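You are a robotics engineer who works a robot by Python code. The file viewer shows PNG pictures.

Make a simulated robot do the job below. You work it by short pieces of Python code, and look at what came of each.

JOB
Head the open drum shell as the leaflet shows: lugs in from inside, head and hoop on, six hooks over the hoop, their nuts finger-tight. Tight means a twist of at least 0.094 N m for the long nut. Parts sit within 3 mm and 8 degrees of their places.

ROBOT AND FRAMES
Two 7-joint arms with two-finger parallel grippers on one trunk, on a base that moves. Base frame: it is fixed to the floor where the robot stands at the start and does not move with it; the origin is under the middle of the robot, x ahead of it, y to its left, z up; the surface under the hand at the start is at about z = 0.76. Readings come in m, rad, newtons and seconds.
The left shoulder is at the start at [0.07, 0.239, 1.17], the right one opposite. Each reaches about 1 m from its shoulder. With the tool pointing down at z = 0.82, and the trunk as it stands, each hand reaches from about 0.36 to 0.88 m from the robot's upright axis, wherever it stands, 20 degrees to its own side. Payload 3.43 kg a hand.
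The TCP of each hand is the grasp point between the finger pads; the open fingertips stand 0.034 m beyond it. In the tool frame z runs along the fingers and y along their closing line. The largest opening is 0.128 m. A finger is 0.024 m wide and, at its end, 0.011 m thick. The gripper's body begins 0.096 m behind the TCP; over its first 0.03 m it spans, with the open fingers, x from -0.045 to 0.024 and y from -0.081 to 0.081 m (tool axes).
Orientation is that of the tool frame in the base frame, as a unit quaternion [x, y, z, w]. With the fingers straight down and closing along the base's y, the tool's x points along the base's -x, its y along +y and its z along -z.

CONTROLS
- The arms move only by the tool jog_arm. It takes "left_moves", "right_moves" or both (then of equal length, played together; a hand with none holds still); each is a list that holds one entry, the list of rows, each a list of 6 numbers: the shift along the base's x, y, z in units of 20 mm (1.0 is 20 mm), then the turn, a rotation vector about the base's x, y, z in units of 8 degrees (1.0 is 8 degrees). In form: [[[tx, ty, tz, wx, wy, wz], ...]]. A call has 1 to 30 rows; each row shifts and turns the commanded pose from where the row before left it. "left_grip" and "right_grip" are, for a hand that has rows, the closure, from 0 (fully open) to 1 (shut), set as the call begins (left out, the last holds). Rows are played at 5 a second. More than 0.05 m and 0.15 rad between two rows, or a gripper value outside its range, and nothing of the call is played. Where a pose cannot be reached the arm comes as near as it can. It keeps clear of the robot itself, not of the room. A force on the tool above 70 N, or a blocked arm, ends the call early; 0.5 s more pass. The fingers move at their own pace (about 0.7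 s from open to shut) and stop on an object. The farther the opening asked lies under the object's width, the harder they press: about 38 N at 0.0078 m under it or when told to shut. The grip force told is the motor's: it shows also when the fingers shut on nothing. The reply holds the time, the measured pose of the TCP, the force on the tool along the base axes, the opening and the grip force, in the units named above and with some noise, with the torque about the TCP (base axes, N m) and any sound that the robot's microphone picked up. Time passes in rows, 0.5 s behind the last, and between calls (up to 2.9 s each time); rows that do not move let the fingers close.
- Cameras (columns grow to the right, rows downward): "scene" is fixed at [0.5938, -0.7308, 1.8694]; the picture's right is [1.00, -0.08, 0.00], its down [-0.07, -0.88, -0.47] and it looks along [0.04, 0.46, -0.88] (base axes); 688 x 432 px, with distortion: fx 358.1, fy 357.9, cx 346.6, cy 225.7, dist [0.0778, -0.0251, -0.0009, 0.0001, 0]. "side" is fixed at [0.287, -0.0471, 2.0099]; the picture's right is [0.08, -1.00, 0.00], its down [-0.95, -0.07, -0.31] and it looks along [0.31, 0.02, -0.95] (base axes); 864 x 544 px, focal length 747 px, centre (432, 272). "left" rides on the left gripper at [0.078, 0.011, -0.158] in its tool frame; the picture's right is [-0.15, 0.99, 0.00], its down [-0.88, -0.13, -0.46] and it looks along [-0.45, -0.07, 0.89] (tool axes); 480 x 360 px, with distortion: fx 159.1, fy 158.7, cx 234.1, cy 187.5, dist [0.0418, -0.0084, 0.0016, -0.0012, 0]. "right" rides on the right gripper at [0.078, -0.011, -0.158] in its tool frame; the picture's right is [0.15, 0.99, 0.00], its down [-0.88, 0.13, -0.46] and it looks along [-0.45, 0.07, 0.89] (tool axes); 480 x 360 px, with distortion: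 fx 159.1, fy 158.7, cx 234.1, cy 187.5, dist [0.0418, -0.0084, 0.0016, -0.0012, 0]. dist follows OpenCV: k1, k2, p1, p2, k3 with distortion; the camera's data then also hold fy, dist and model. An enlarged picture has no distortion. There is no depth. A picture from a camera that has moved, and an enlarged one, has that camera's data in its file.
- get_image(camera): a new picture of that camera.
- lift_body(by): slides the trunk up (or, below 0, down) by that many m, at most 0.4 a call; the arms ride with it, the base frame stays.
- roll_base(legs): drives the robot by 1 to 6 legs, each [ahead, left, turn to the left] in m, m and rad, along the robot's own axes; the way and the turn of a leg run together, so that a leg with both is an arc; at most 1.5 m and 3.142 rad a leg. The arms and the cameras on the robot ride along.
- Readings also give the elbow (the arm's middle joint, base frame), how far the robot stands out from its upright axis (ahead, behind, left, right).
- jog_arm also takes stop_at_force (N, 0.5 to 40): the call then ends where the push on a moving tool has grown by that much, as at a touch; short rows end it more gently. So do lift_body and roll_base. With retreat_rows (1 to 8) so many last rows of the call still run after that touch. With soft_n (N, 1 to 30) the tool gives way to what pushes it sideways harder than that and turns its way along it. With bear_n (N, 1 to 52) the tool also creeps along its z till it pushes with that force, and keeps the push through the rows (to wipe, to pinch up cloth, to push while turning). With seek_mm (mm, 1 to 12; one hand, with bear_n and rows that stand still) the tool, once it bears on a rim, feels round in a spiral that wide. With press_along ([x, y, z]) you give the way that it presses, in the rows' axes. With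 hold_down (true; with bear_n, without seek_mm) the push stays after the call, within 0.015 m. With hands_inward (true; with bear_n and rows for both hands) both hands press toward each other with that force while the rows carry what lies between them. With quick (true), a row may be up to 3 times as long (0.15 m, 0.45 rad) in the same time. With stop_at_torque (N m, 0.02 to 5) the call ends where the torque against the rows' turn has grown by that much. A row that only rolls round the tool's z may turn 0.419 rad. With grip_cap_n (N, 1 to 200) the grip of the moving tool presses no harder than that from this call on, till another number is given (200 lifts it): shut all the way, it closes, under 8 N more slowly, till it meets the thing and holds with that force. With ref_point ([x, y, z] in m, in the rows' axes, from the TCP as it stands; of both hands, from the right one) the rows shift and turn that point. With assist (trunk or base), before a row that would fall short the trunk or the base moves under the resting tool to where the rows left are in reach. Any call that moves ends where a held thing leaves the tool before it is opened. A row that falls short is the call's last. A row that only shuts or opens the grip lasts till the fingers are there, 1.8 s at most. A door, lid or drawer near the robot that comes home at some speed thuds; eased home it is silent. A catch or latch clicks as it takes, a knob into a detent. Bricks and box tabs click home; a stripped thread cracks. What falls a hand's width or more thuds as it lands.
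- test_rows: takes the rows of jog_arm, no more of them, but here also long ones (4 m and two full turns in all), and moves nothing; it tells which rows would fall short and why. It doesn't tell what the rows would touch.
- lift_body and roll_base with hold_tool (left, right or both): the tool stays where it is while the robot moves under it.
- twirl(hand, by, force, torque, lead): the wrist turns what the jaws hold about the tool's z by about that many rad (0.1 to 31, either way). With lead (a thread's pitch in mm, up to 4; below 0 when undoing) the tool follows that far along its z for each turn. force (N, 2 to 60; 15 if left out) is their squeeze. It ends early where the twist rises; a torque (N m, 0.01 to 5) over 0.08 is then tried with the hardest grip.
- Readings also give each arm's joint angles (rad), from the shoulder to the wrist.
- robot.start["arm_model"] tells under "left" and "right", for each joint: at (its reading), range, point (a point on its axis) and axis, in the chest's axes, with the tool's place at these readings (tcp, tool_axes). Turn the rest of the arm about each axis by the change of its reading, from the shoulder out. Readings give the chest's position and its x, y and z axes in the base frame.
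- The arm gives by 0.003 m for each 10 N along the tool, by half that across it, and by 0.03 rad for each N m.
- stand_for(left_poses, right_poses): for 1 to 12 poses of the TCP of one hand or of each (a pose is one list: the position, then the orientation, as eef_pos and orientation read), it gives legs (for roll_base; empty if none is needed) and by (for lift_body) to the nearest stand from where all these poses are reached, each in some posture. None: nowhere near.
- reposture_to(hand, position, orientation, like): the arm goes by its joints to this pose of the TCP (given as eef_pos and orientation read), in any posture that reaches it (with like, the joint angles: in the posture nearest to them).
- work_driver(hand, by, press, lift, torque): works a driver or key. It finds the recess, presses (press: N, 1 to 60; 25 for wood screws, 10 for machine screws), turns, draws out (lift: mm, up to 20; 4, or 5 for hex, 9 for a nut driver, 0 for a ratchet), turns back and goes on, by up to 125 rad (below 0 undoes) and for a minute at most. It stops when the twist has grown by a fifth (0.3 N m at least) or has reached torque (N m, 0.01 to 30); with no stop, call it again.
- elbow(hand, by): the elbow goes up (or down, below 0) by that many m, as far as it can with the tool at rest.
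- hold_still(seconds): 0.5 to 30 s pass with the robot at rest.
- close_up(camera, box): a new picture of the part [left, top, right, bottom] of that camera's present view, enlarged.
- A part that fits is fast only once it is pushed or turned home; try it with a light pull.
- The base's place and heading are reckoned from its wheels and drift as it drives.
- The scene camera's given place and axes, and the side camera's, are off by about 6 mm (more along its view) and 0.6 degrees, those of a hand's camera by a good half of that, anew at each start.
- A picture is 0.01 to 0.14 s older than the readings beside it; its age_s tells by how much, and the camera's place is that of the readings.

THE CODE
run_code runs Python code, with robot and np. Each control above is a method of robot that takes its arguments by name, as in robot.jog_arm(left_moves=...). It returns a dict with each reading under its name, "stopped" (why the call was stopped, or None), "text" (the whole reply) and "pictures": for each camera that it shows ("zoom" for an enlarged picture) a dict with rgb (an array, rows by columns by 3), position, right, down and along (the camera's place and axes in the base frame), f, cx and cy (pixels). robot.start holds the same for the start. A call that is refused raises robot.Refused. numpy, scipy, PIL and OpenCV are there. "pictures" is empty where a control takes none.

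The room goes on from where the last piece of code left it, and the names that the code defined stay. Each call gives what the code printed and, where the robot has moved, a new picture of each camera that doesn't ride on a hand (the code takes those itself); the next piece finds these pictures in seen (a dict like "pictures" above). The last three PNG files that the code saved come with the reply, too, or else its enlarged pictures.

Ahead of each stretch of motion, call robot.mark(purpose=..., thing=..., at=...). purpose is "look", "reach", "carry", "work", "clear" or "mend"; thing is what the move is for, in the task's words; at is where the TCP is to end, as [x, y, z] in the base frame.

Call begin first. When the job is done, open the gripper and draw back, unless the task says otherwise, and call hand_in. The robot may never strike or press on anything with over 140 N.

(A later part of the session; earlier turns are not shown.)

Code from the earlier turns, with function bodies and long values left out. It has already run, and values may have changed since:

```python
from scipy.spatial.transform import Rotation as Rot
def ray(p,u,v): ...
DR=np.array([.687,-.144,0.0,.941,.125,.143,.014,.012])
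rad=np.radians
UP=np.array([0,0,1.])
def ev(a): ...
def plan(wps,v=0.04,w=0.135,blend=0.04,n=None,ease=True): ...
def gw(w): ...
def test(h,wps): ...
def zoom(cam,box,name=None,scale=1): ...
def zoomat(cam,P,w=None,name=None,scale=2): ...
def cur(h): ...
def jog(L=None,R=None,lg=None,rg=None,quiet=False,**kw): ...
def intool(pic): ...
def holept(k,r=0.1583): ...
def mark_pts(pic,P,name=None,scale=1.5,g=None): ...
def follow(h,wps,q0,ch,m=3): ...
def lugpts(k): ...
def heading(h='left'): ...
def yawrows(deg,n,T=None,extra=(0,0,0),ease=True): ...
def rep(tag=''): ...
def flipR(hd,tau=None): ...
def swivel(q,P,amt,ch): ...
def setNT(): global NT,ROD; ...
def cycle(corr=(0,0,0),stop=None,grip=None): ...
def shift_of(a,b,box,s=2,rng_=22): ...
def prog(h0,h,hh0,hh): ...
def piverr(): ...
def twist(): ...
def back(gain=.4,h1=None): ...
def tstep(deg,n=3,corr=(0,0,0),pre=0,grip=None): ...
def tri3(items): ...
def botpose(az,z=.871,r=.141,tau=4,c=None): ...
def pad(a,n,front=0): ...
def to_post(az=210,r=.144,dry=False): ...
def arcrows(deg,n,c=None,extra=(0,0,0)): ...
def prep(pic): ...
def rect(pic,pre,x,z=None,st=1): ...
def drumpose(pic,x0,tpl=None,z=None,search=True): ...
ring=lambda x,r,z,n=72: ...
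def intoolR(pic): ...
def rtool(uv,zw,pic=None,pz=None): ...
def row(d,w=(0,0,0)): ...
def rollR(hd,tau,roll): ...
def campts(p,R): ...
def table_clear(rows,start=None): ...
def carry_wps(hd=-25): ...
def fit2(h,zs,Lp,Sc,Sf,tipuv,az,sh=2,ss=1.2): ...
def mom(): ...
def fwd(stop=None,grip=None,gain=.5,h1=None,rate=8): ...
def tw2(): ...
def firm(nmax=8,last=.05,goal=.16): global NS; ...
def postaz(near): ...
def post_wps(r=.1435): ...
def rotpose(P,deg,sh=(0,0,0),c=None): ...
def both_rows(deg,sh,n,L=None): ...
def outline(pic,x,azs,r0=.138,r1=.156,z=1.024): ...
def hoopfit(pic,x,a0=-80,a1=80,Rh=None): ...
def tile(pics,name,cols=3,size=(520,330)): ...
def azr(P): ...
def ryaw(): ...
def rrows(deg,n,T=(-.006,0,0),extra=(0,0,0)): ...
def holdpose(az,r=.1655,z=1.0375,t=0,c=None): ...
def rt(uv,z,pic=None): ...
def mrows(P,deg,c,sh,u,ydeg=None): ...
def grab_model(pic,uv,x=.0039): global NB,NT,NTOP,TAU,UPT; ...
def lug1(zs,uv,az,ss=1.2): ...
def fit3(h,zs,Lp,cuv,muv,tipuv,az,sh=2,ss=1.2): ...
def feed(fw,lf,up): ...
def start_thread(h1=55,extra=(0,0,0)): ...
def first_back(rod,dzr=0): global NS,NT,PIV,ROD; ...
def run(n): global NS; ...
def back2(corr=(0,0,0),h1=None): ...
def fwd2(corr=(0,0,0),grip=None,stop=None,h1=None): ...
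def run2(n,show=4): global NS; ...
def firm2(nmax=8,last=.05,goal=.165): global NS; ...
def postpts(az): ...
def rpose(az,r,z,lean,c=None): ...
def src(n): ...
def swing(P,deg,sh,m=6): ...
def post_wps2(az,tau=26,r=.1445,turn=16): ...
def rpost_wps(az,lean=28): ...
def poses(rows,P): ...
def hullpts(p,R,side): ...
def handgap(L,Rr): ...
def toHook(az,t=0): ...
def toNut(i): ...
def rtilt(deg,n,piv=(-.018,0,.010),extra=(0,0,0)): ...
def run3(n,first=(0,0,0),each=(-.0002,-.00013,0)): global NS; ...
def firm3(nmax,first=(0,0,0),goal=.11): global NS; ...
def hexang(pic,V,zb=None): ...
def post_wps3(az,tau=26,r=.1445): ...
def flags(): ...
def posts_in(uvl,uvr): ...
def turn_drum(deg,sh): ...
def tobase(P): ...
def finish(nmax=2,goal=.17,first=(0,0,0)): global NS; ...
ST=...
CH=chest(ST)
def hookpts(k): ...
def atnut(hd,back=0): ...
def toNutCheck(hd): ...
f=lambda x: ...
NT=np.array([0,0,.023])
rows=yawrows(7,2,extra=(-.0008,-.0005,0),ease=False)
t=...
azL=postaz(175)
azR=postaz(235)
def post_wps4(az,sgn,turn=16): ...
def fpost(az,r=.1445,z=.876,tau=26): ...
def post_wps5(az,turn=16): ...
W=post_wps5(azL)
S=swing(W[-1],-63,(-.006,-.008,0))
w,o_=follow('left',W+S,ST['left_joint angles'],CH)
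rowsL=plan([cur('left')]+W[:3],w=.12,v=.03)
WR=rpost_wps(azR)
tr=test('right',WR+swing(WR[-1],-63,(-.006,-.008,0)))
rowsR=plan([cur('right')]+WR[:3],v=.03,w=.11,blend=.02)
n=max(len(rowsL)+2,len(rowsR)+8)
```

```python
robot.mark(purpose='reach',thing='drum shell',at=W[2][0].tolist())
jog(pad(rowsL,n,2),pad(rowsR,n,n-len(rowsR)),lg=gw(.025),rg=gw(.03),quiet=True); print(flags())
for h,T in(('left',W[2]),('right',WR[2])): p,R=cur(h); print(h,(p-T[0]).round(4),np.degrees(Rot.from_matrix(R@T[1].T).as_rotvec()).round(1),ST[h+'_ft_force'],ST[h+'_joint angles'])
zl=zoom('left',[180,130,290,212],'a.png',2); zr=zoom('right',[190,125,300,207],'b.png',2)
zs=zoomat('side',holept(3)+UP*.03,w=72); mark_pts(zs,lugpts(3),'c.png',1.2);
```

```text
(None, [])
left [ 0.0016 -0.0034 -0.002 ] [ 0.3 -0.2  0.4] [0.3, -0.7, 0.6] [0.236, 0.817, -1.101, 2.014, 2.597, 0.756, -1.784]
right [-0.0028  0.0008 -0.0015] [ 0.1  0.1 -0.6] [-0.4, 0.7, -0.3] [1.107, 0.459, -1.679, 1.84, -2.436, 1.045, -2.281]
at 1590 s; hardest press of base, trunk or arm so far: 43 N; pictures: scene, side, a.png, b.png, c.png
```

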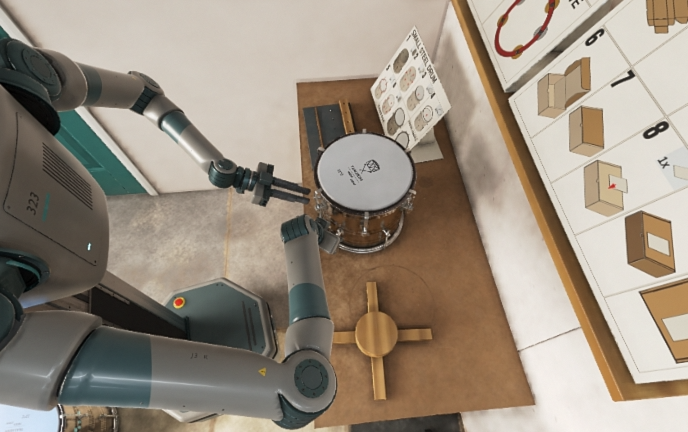

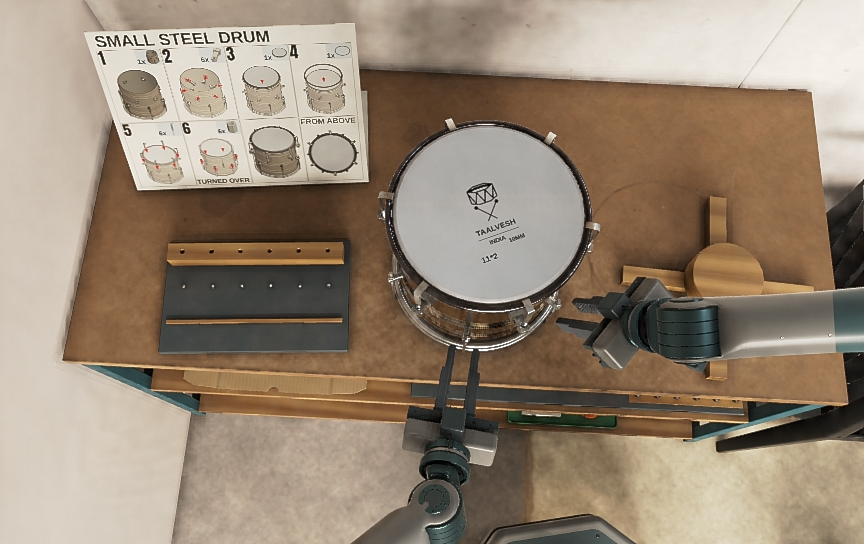

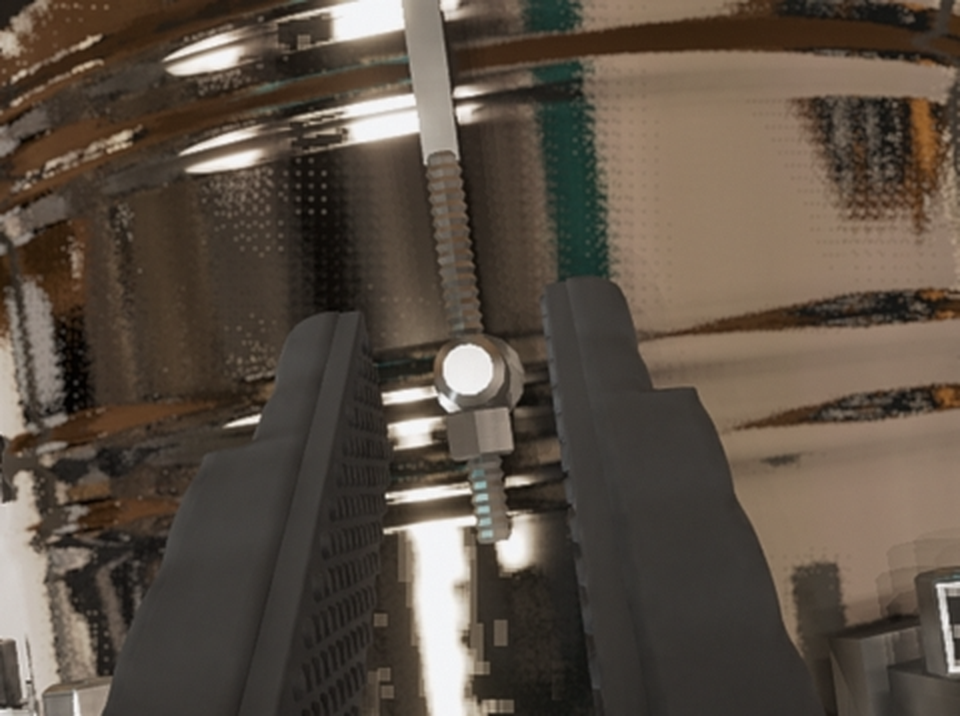

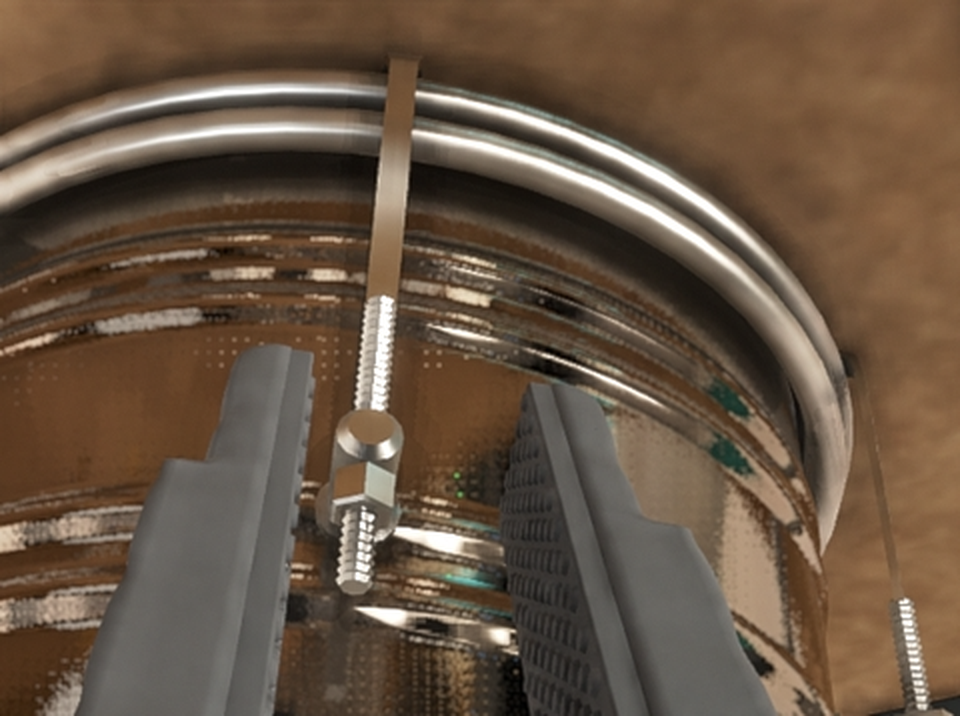

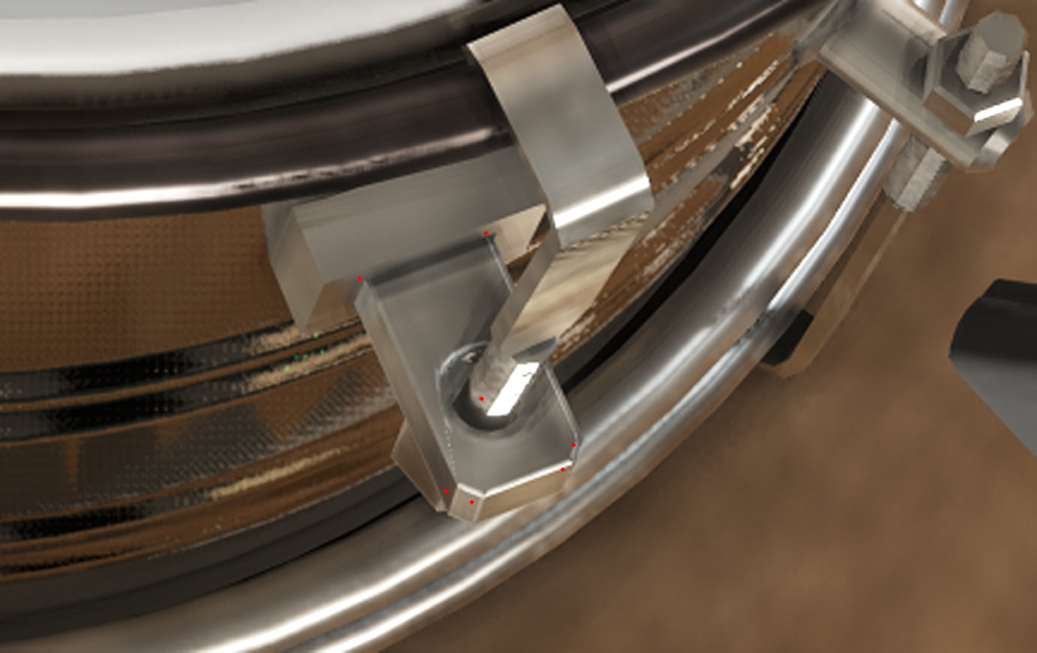

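```python
pl,Rl=cur('left'); pr,Rr=cur('right')
o,d=ray(intool(zl),467/2,369/2); TL=o+d*(.046-o[2])/d[2]; Wd=pl+Rl@TL; print((TL*1000).round(1),Wd.round(4),np.hypot(*(Wd-DR[:3])[:2]).round(4))
o,d=ray(intoolR(zr),370/2,430/2); TR=o+d*(.876-(pr+Rr@o)[2])/(Rr@d)[2]; print((TR*1000).round(1))
dl=W[3][0]-pl; dl+=Rl[:,1]*(TL[1]-dl@Rl[:,1]); dr=WR[3][0]-pr; dr+=Rr[:,1]*(TR[1]-dr@Rr[:,1]); print(dl.round(4),dr.round(4))
assert abs(TL[1])<.004 and abs(TR[1])<.006 and abs(Wd[2]-.876)<.006
robot.mark(purpose='reach',thing='drum shell',at=(pl+dl).tolist())
jog([row(dl*f) for f in(.3,.4,.3)],[row(dr*f) for f in(.3,.4,.3)],quiet=True); print(ST['left_ft_force'],ST['right_ft_force'],flags())
if np.linalg.norm(ST['left_ft_force'])<3 and np.linalg.norm(ST['right_ft_force'])<3:
    jog(np.zeros((2,6)),np.zeros((2,6)),lg=1,rg=1,quiet=True)
for h in('left','right'): print(h,cur(h)[0].round(4),ST.get(h+'_mean force'),ST[h+'_ft_torque'],ST[h+'_gripper_width'],ST[h+'_gripper_force'])
tile([zoom('left',[180,130,290,212]),zoom('right',[190,125,300,207])],'c.png',2,(640,480))
if .010<ST['left_gripper_width']<.0118 and .010<ST['right_gripper_width']<.0118 and np.linalg.norm(ST['left_mean force'])<4:
    turn_drum(-63,(-.007,-.009,0))
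    zs3=zoom('side',[390,100,650,380],'b.png',1.3); xl=drumpose(zs3,DR[:3]+[-.003,-.01,rad(-63)]); xh=hoopfit(zs3,xl-[.002,-.002,0],-120,120)
    DR[:3]=[xh[0]+.001,xh[1]-.001,xl[2]+rad(.6)]; AZ=(np.degrees(DR[2])+240)%360; print(AZ,DR[:3])
    zs=zoomat('side',holept(4)+UP*.03,w=72); im=mark_pts(zs,lugpts(4),'a.png',1.2)
```

```text
[-4.1  0.3 46. ] [ 0.5397 -0.0842  0.8745] 0.1635
[-9.3 -3.4 58.7]
[ 0.0315 -0.0029 -0.    ] [ 0.0182  0.0195 -0.0285]
[0.8, -0.2, -0.2] [0.2, 0.1, 0.3] (None, [])
left [ 0.5275 -0.0822  0.8924] [-0.31, 0.02, -0.07] [-0.01, 0.03, 0.22] 0.0105 38.0
right [ 0.6046 -0.2343  0.8957] [1.52, -0.22, -0.15] [-0.12, -0.02, 0.16] 0.0109 37.9
every row is in reach
(None, [])
left [0.6312 0.0561 0.8937] [-3.8, 1.1, 4.3] [-0.25, -0.07, 0.37] 0.0106 [0.852, 0.583, -1.073, 0.59, 2.382, -1.295, -1.95]
right [ 0.5306 -0.0819  0.8941] [0.6, -0.7, -0.1] [0.06, 0.01, 0.37] 0.0109 [1.018, -0.218, -1.682, 1.248, -2.559, 1.59, -1.211]
-68.19085389671605 -7.893767400420977
drum [ 0.6995 -0.1038] deg -398.64 corr 0.97
hoop [ 0.696  -0.1044  0.1478] 97 rms 0.00035
201.95795036452114 [ 0.697  -0.1054 -6.9471]
at 1600 s; hardest press of base, trunk or arm so far: 43 N; pictures: scene, side, c.png, b.png, a.png
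```

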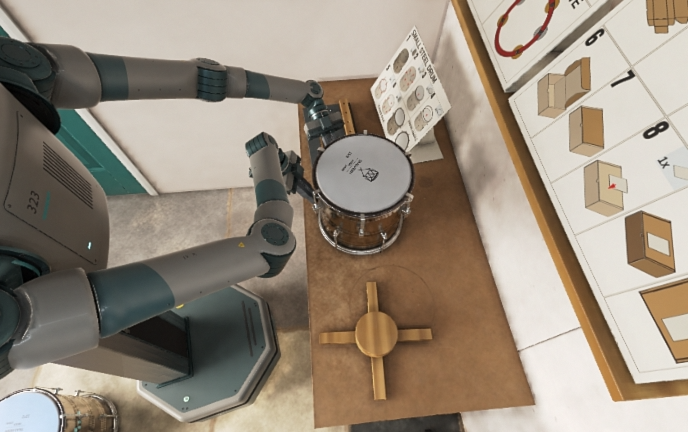

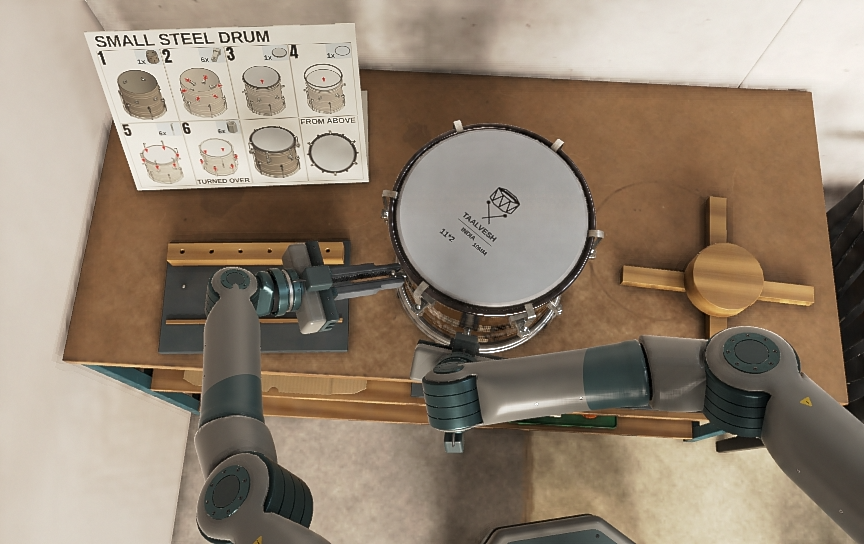

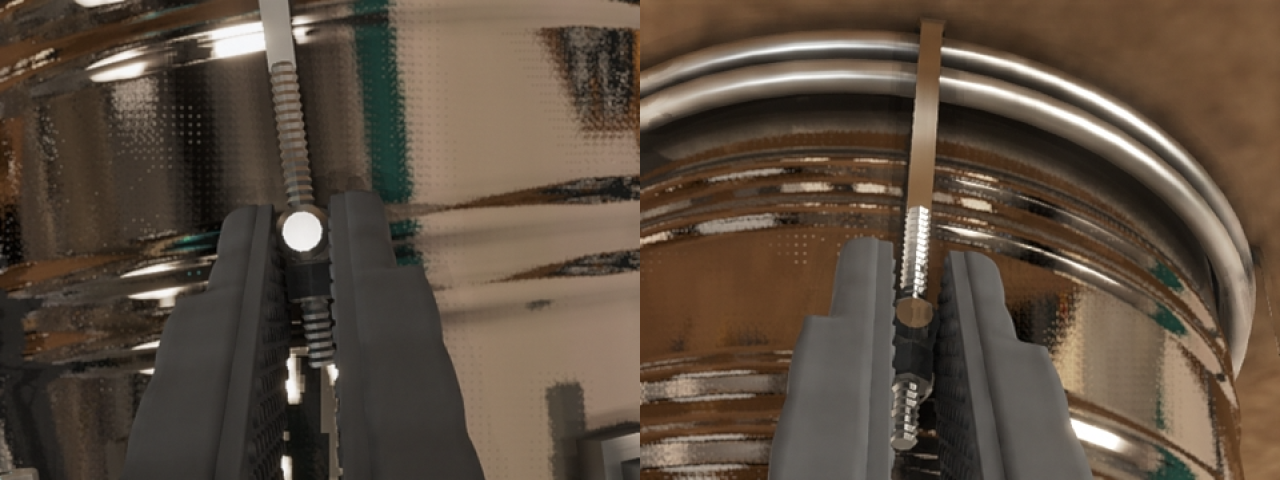

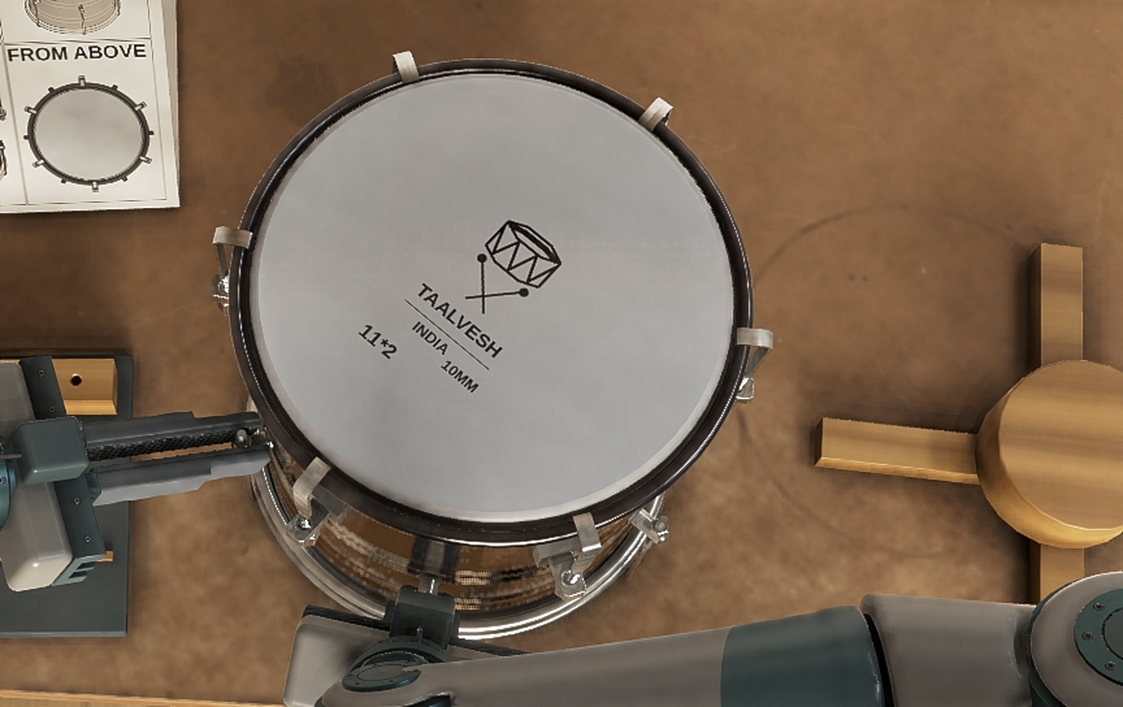

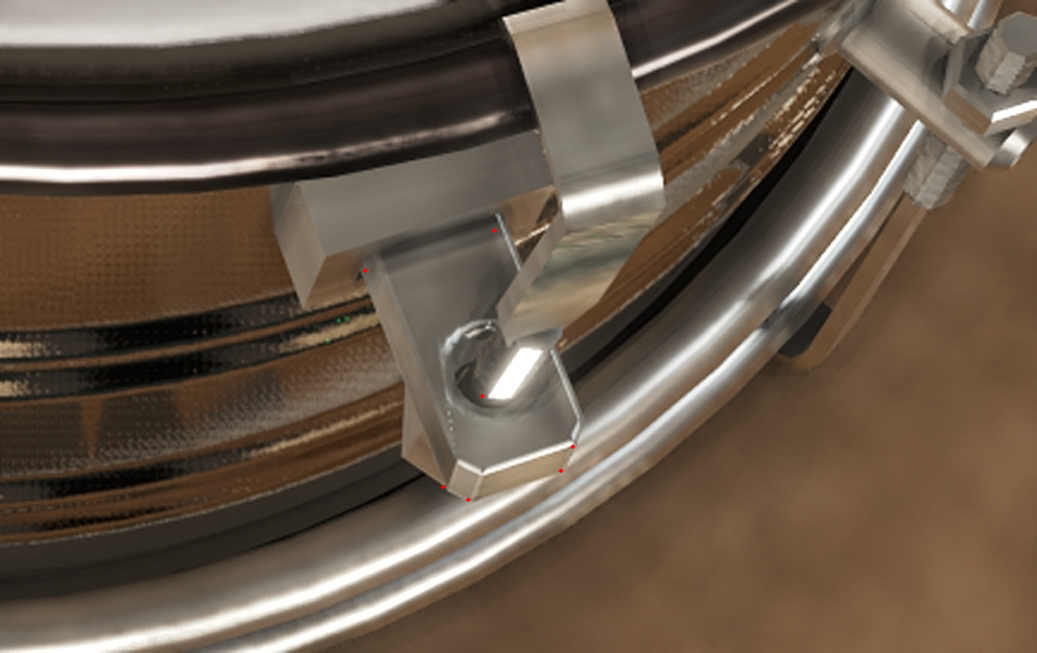

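```python
H0=lug1(zs,(483,472),AZ); print(H0.round(4))
NT=np.array([0,0,.0240]); ROD=np.r_[H0[:2]+[-.003,-.0003],0.9208]; AX=H0*[1,1,0]
p,R=cur('left'); b=p-R[:,2]*.045+UP*.004
def ar(az,r,z,h,tau): R=flipR(rad(h),rad(tau)); return np.r_[DR[:2],z]+ev(rad(az))*r-R[:,2]*.034,R
WL=[(b,R,.015),ar(140,.205,.90,-45,-18),ar(172,.205,.912,-22,2),atnut(1,.045),atnut(1,.018)]
WR=toHook(AZ,t=.006); WR[-1]=holdpose(AZ,r=.163,t=.006)
tl=test('left',WL+[atnut(1),atnut(15)]); tr=test('right',WR); print(tl[:400],tr[:200])
w,o_=follow('left',WL+[atnut(1),atnut(15)],ST['left_joint angles'],CH)
for q,e,el in o_: print('  ',q.round(2),round(e,4),el.round(3))
rowsL=plan([cur('left')]+WL,v=.028,w=.12,blend=.03); rowsR=plan([cur('right')]+WR,v=.025,w=.10,blend=.02); n=max(len(rowsL),len(rowsR))+1
g=handgap(pad(rowsL,n,1),pad(rowsR,n,1)); tc=table_clear(rowsL); print(n,len(rowsR),tc,g)
print([float(np.hypot(*(hullpts(*P_,'left')[:,:2]-DR[:2]).T).min().round(3)) for P_ in poses(rowsL,cur('left'))])
assert 'short' not in tl+tr and g.min()>.055 and tc.min()>.03
robot.mark(purpose='reach',thing='hook and nut',at=atnut(1)[0].tolist())
jog(pad(rowsL,n,1),pad(rowsR,n,1),lg=gw(.0195),rg=gw(.028),quiet=True); print(flags())
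for h,T in(('left',WL[-1]),('right',WR[-1])): p,R=cur(h); print(h,(p-T[0]).round(4),np.degrees(Rot.from_matrix(R@T[1].T).as_rotvec()).round(1),ST[h+'_ft_force'],ST[h+'_joint angles'])
zr=zoom('right',[190,140,290,215],'a.png',2); zl=zoom('left',[205,155,265,200],'b.png',2); zs=zoomat('side',AX+UP*.95,w=72,name='c.png',scale=1.2)
```

```text
[ 0.5532 -0.1659  0.9457]
left hand would fall short: row 7 (row 7: the arm would meet the robot's body; short by 0.006 m and 0.244 rad; another posture of the arm reaches the last pose; with assist the robot looks for a place from which the rows are in reach) every row is in reach
   [ 0.88  0.62 -1.07  0.54  2.39 -1.38 -1.96] 0.0003 [0.267 0.154 1.17 ]
   [ 0.32  0.96 -0.83  1.44  2.63 -0.62 -1.89] 0.0 [0.061 0.219 1.143]
   [-0.25  0.51 -0.3   1.72  2.78 -0.39 -2.41] 0.0 [-0.074  0.05   1.015]
   [-0.33 -0.15 -0.05  1.59  2.71 -0.59 -2.88] 0.0002 [-0.054 -0.219  0.978]
   [-0.27 -0.16 -0.05  1.55  2.71 -0.58 -2.88] 0.0001 [-0.029 -0.217  0.973]
   [-0.23 -0.16 -0.05  1.52  2.7  -0.57 -2.88] 0.0 [-0.012 -0.216  0.971]
   [-0.24 -0.32  0.08  1.54  2.62 -0.57 -2.92] 0.0321 [-0.002 -0.277  0.987]
18 13 [0.092 0.102 0.106 0.099 0.091 0.089 0.097 0.106 0.118 0.138 0.144 0.146 0.145 0.14  0.131 0.116 0.106] [0.089 0.096 0.111 0.115 0.111 0.108 0.11  0.111 0.105 0.102 0.101 0.096 0.085 0.079 0.077 0.072 0.069 0.069]
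[0.149, 0.166, 0.18, 0.182, 0.187, 0.194, 0.196, 0.193, 0.192, 0.194, 0.195, 0.191, 0.185, 0.182, 0.18, 0.165, 0.156]
Traceback (most recent call last):
  File "code343", line 13, in <module>
    assert 'short' not in tl+tr and g.min()>.055 and tc.min()>.03
           ^^^^^^^^^^^^^^^^^^^^^^^^^^^^^^^^^^^^^^^^^^^^^^^^^^^^^^
AssertionError
at 1600 s; hardest press of base, trunk or arm so far: 43 N; pictures: scene, side
```

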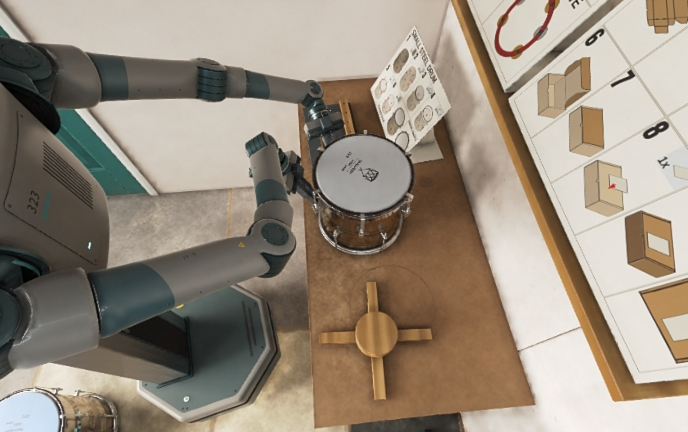

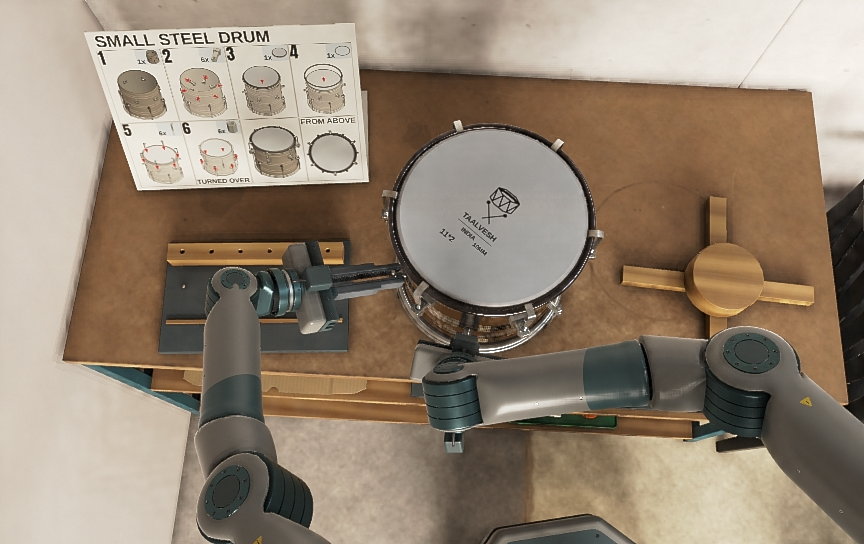

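```python
WL=[(b,R,.015),ar(132,.192,.889,-48,-27),ar(153,.192,.889,-27,-27),ar(176,.195,.895,-4,-24),atnut(1,.045),atnut(1,.018)]
tl=test('left',WL+[atnut(1),atnut(15),atnut(40)]); print(tl[:400])
w,o_=follow('left',WL+[atnut(1),atnut(15)],ST['left_joint angles'],CH)
for q,e,el in o_: print('  ',q.round(2),round(e,4),el.round(3))
rowsL=plan([cur('left')]+WL,v=.028,w=.12,blend=.03); n=max(len(rowsL),len(rowsR))+1
print(robot.test_rows(left_moves=[np.r_[rowsL,plan([WL[-1],atnut(1),atnut(15)],n=4)].tolist()])['text'][:300])
g=handgap(pad(rowsL,n,1),pad(rowsR,n,1)); tc=table_clear(rowsL); print(n,len(rowsR),tc,g)
print([float(np.hypot(*(hullpts(*P_,'left')[:,:2]-DR[:2]).T).min().round(3)) for P_ in poses(rowsL,cur('left'))])
```

```text
every row is in reach
   [ 0.88  0.62 -1.07  0.54  2.39 -1.38 -1.96] 0.0003 [0.267 0.154 1.17 ]
   [ 0.53  0.96 -1.01  1.37  2.44 -0.63 -1.67] 0.0001 [0.107 0.227 1.166]
   [ 0.48  1.07 -1.27  1.84  2.41  0.16 -1.46] 0.0 [0.067 0.245 1.187]
   [ 0.38  0.87 -1.36  2.09  2.47  0.93 -1.58] 0.0003 [0.08  0.193 1.113]
   [ 0.21  0.52 -1.32  1.59  1.4   1.19 -0.97] 0.0 [0.078 0.067 1.011]
   [ 0.25  0.49 -1.31  1.55  1.42  1.16 -0.96] 0.0001 [0.096 0.061 1.011]
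   [ 0.27  0.47 -1.3   1.51  1.43  1.14 -0.94] 0.0 [0.108 0.056 1.011]
   [ 0.21  0.34 -1.22  1.47  1.49  1.28 -1.12] 0.0 [0.104 0.    0.987]
every row is in reach
21 13 [0.092 0.102 0.109 0.106 0.104 0.107 0.123 0.144 0.17  0.177 0.186 0.195 0.19  0.183 0.174 0.165 0.151 0.132 0.116 0.106] [0.089 0.096 0.111 0.114 0.107 0.107 0.112 0.119 0.112 0.107 0.103 0.106 0.098 0.095 0.089 0.085 0.082 0.078 0.072 0.069 0.069]
[0.149, 0.167, 0.18, 0.181, 0.184, 0.186, 0.185, 0.186, 0.186, 0.186, 0.187, 0.189, 0.188, 0.186, 0.185, 0.184, 0.182, 0.179, 0.165, 0.156]
at 1600 s; hardest press of base, trunk or arm so far: 43 N; pictures: scene, side
```

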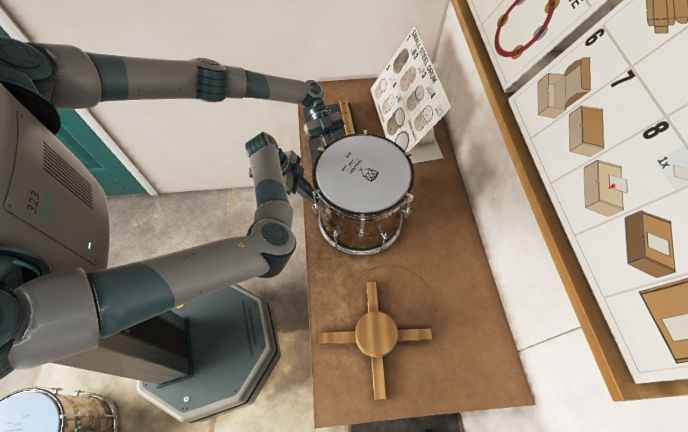

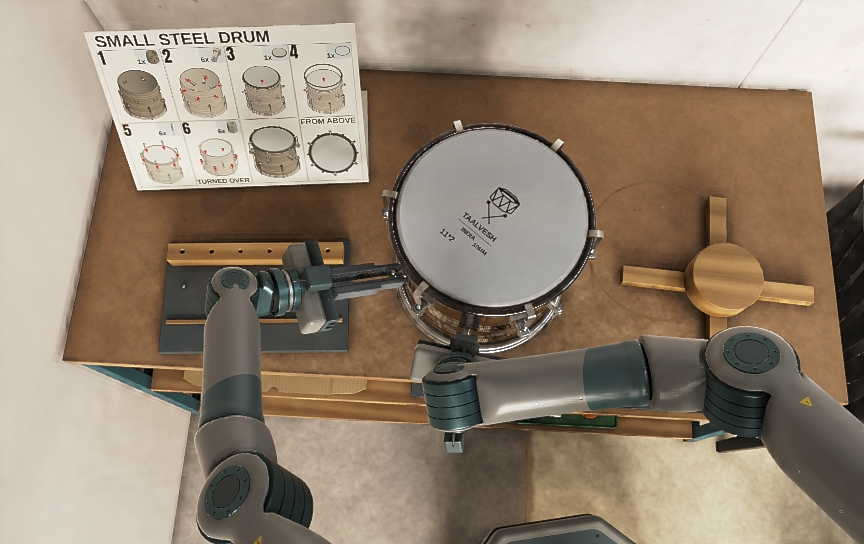

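```python
robot.mark(purpose='reach',thing='hook and nut',at=atnut(1)[0].tolist())
jog(pad(rowsL,n,1),pad(rowsR,n,1),lg=gw(.0195),rg=gw(.028),quiet=True); print(flags())
for h,T in(('left',WL[-1]),('right',WR[-1])): p,R=cur(h); print(h,(p-T[0]).round(4),np.degrees(Rot.from_matrix(R@T[1].T).as_rotvec()).round(1),ST[h+'_ft_force'],ST[h+'_joint angles'])
zr=zoom('right',[190,140,290,215],'a.png',2); zl=zoom('left',[205,155,265,200],'b.png',2); zs=zoomat('side',AX+UP*.95,w=72,name='c.png',scale=1.2)
```

```text
(None, [])
left [-0.0021 -0.0013 -0.0005] [0.2 0.6 0. ] [-0.4, -0.6, -0.4] [0.243, 0.496, -1.321, 1.564, 1.426, 1.166, -0.974]
right [-0.0005  0.0004  0.0001] [-0.3 -0.4 -0.7] [-1.1, 0.9, 0.7] [1.258, 0.077, -1.459, 1.543, -1.894, 1.648, -1.85]
at 1606 s; hardest press of base, trunk or arm so far: 43 N; pictures: scene, side, a.png, b.png, c.png
```

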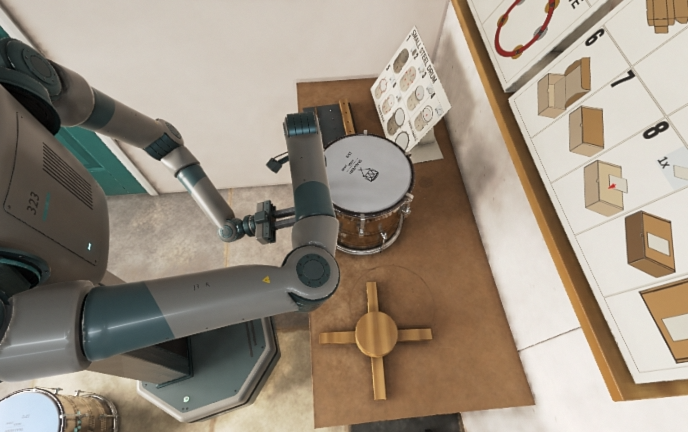

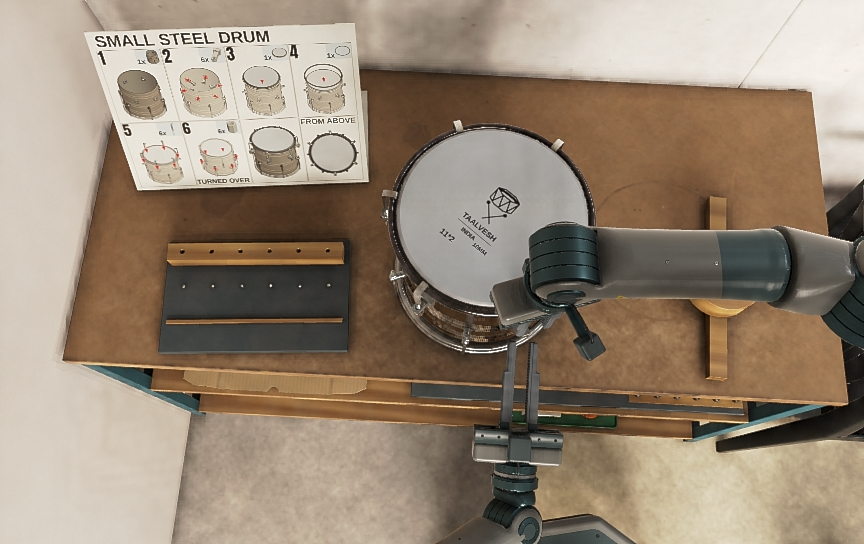

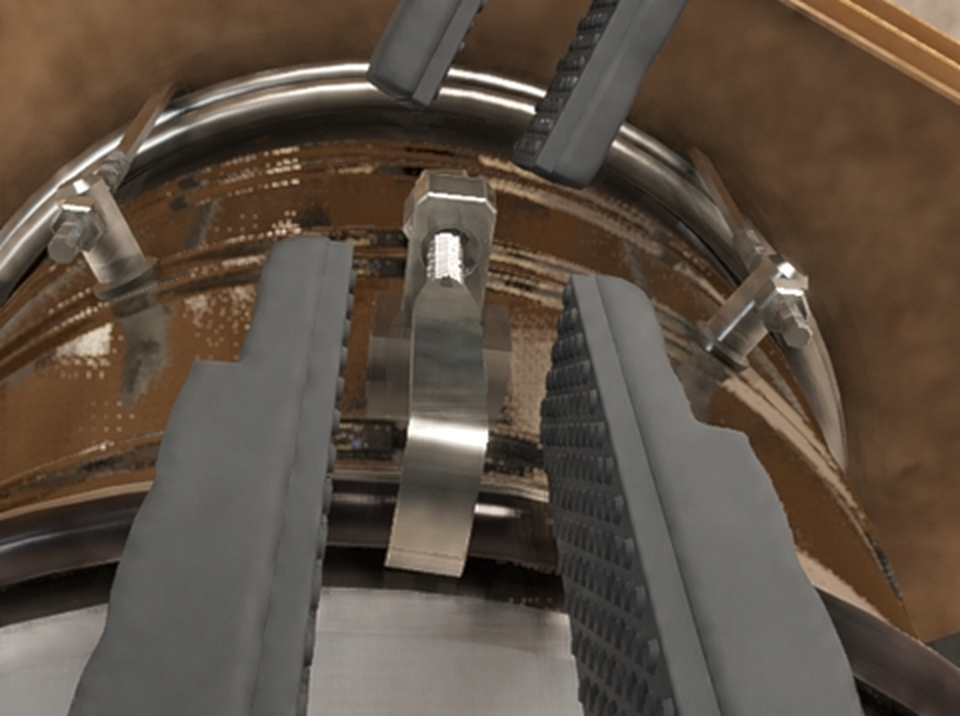

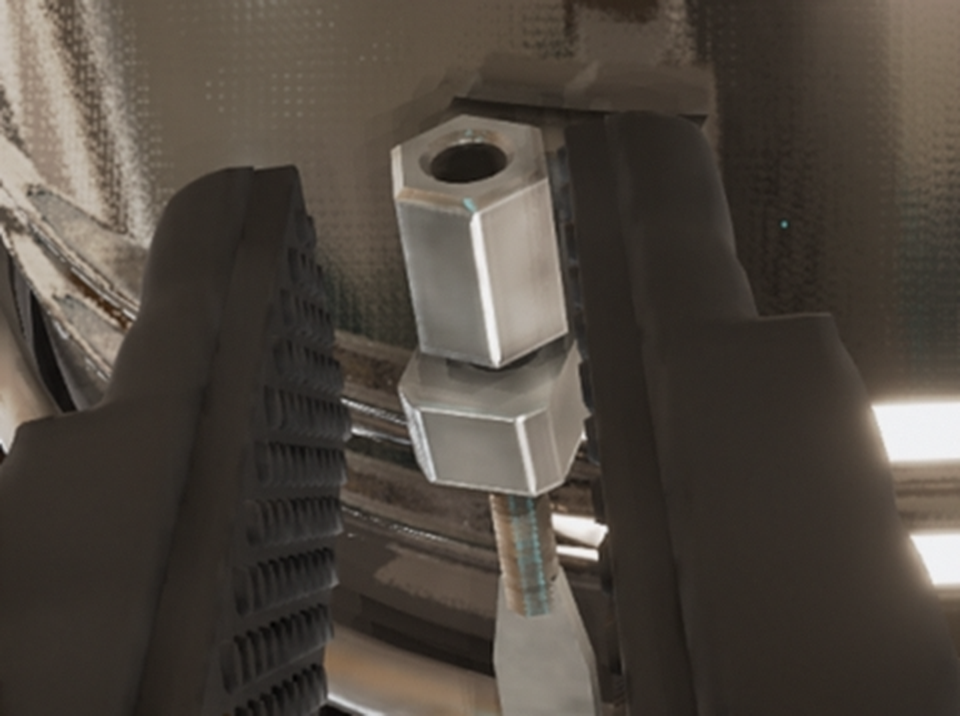

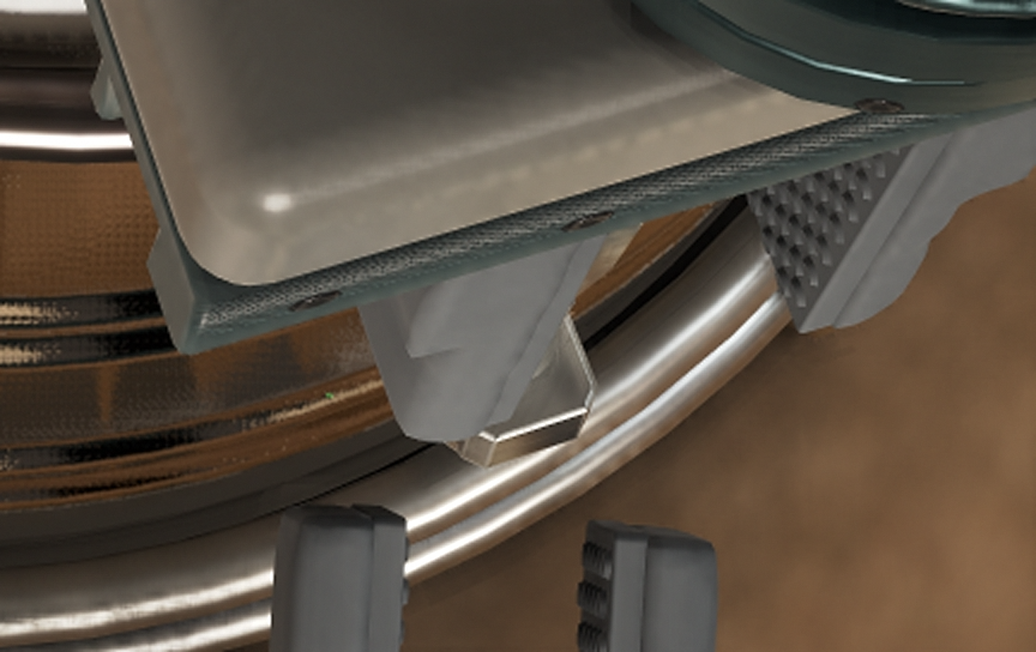

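```python
ang,c=hexang(zl,[(392,150),(462,114),(538,127),(546,174),(474,210),(395,197)],zb=0.9175)
print(c.round(4),(c-ROD).round(4)); p,R=cur('left'); T=R.T@(c-p)
a=ev(rad(heading())); d=a*.0185+R[:,1]*(T[1]-.0006)+UP*.0005; print(d.round(4))
dr=cur('right')[1]@np.array([.001,-.0008,0.0])
robot.mark(purpose='reach',thing='hook and nut',at=(p+d).tolist())
jog([row(d*.4+R[:,1]*.001),row(d*.35-R[:,1]*.001),row(d*.25)],[row(dr),np.zeros(6),np.zeros(6)],quiet=True); HOLD=cur('right'); rep('in')
zr=zoom('right',[190,140,290,215],'a.png',2); zl=zoom('left',[205,160,265,205],'b.png',2)
```

```text
centre in tool [0.0075 0.0029 0.0414] radius 0.0071 vertex headings [np.float64(-60.1), np.float64(-0.1), np.float64(59.9)]
[ 0.5488 -0.1646  0.9175] [-0.0013  0.0017 -0.0033]
[0.0185 0.0027 0.0005]
in hd 0.8 nut [-1.3  2.5 -0.5] FL [-0.3  0.4  0. ] Tz -0.039 w 0.0196 | R [0. 0. 0.] [-0.4, -0.4, 0.0] 0.0  []
at 1607 s; hardest press of base, trunk or arm so far: 43 N; pictures: scene, side, a.png, b.png
```

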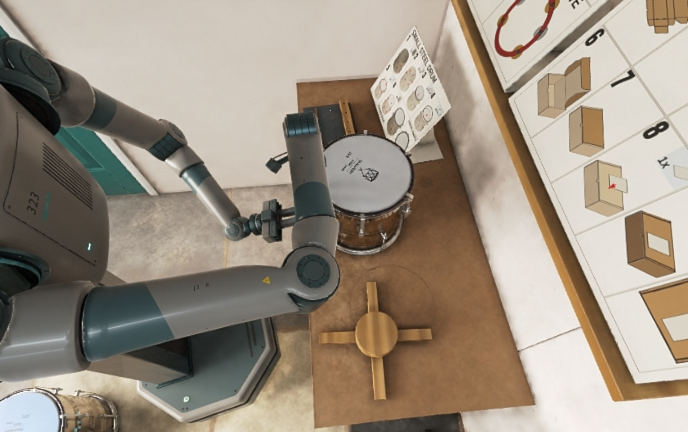

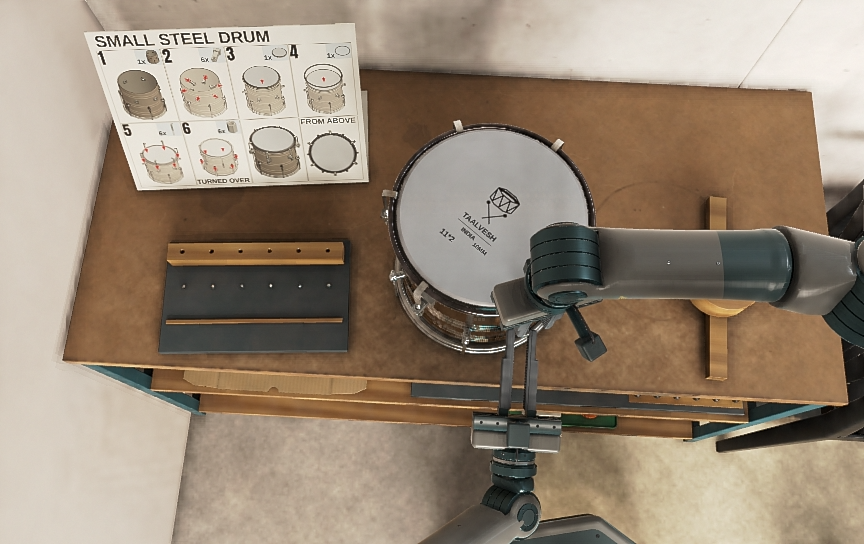

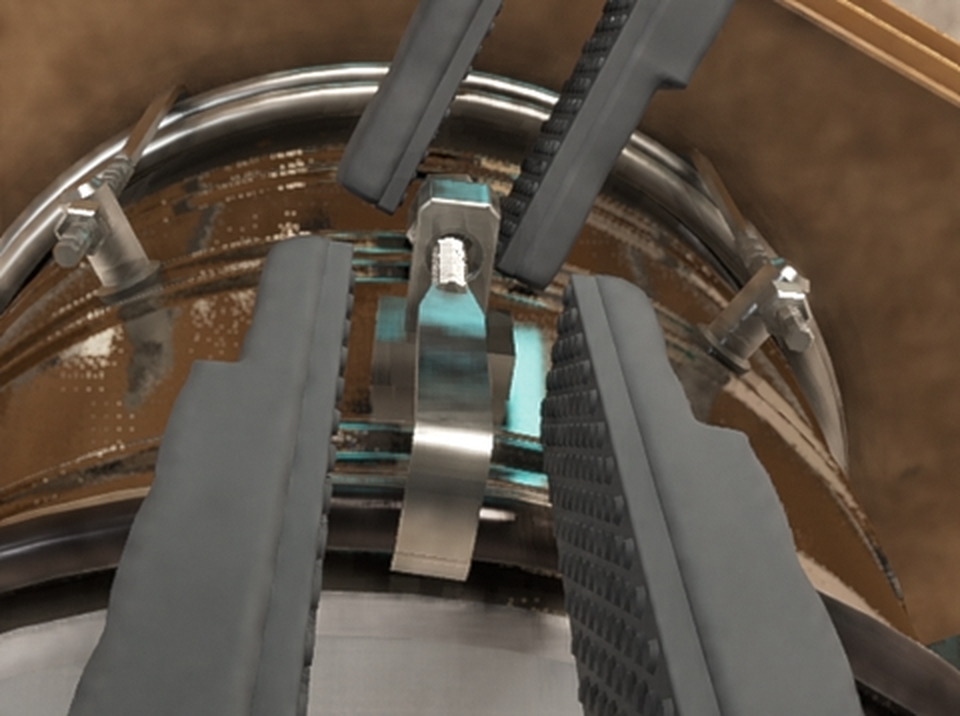

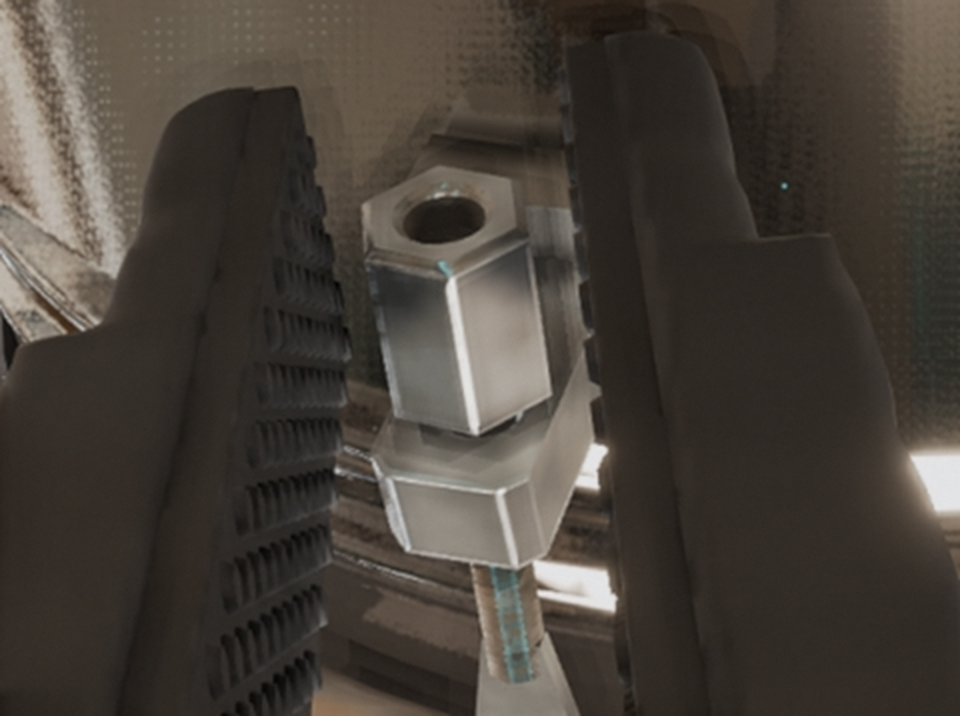

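```python
p,R=cur('left'); d=ev(rad(heading()))*.0025-R[:,1]*.0005
robot.mark(purpose='work',thing='nut',at=(p+d).tolist())
jog([row(d),np.zeros(6),np.zeros(6)],np.zeros((3,6)),rg=1,quiet=True); rep('grip'); print(ST['right_gripper_width'])
pa=zoom('left',[205,160,265,205]); pb=zoom('right',[190,140,290,215])
t=tstep(13,n=4,pre=2,grip=1)
zr=zoom('right',[190,140,290,215]); zl=zoom('left',[205,160,265,205]); tile([pa,pb,zl,zr],'a.png',2,(640,480))
```

```text
grip hd 0.8 nut [ 1.6  2.3 -1.2] FL [ 0.34 -0.36  0.01] Tz 0.028 w 0.0196 | R [-0.3  0.5  0. ] [-0.47, 0.13, 0.51] -0.04  []
0.0092
hd 13.7 twist L 0.167 R 0.040 F [-0.87 -0.36  0.  ] [-0.67, 1.82, 0.21] w 0.012 38.3  []
at 1610 s; hardest press of base, trunk or arm so far: 43 N; pictures: scene, side, a.png
```

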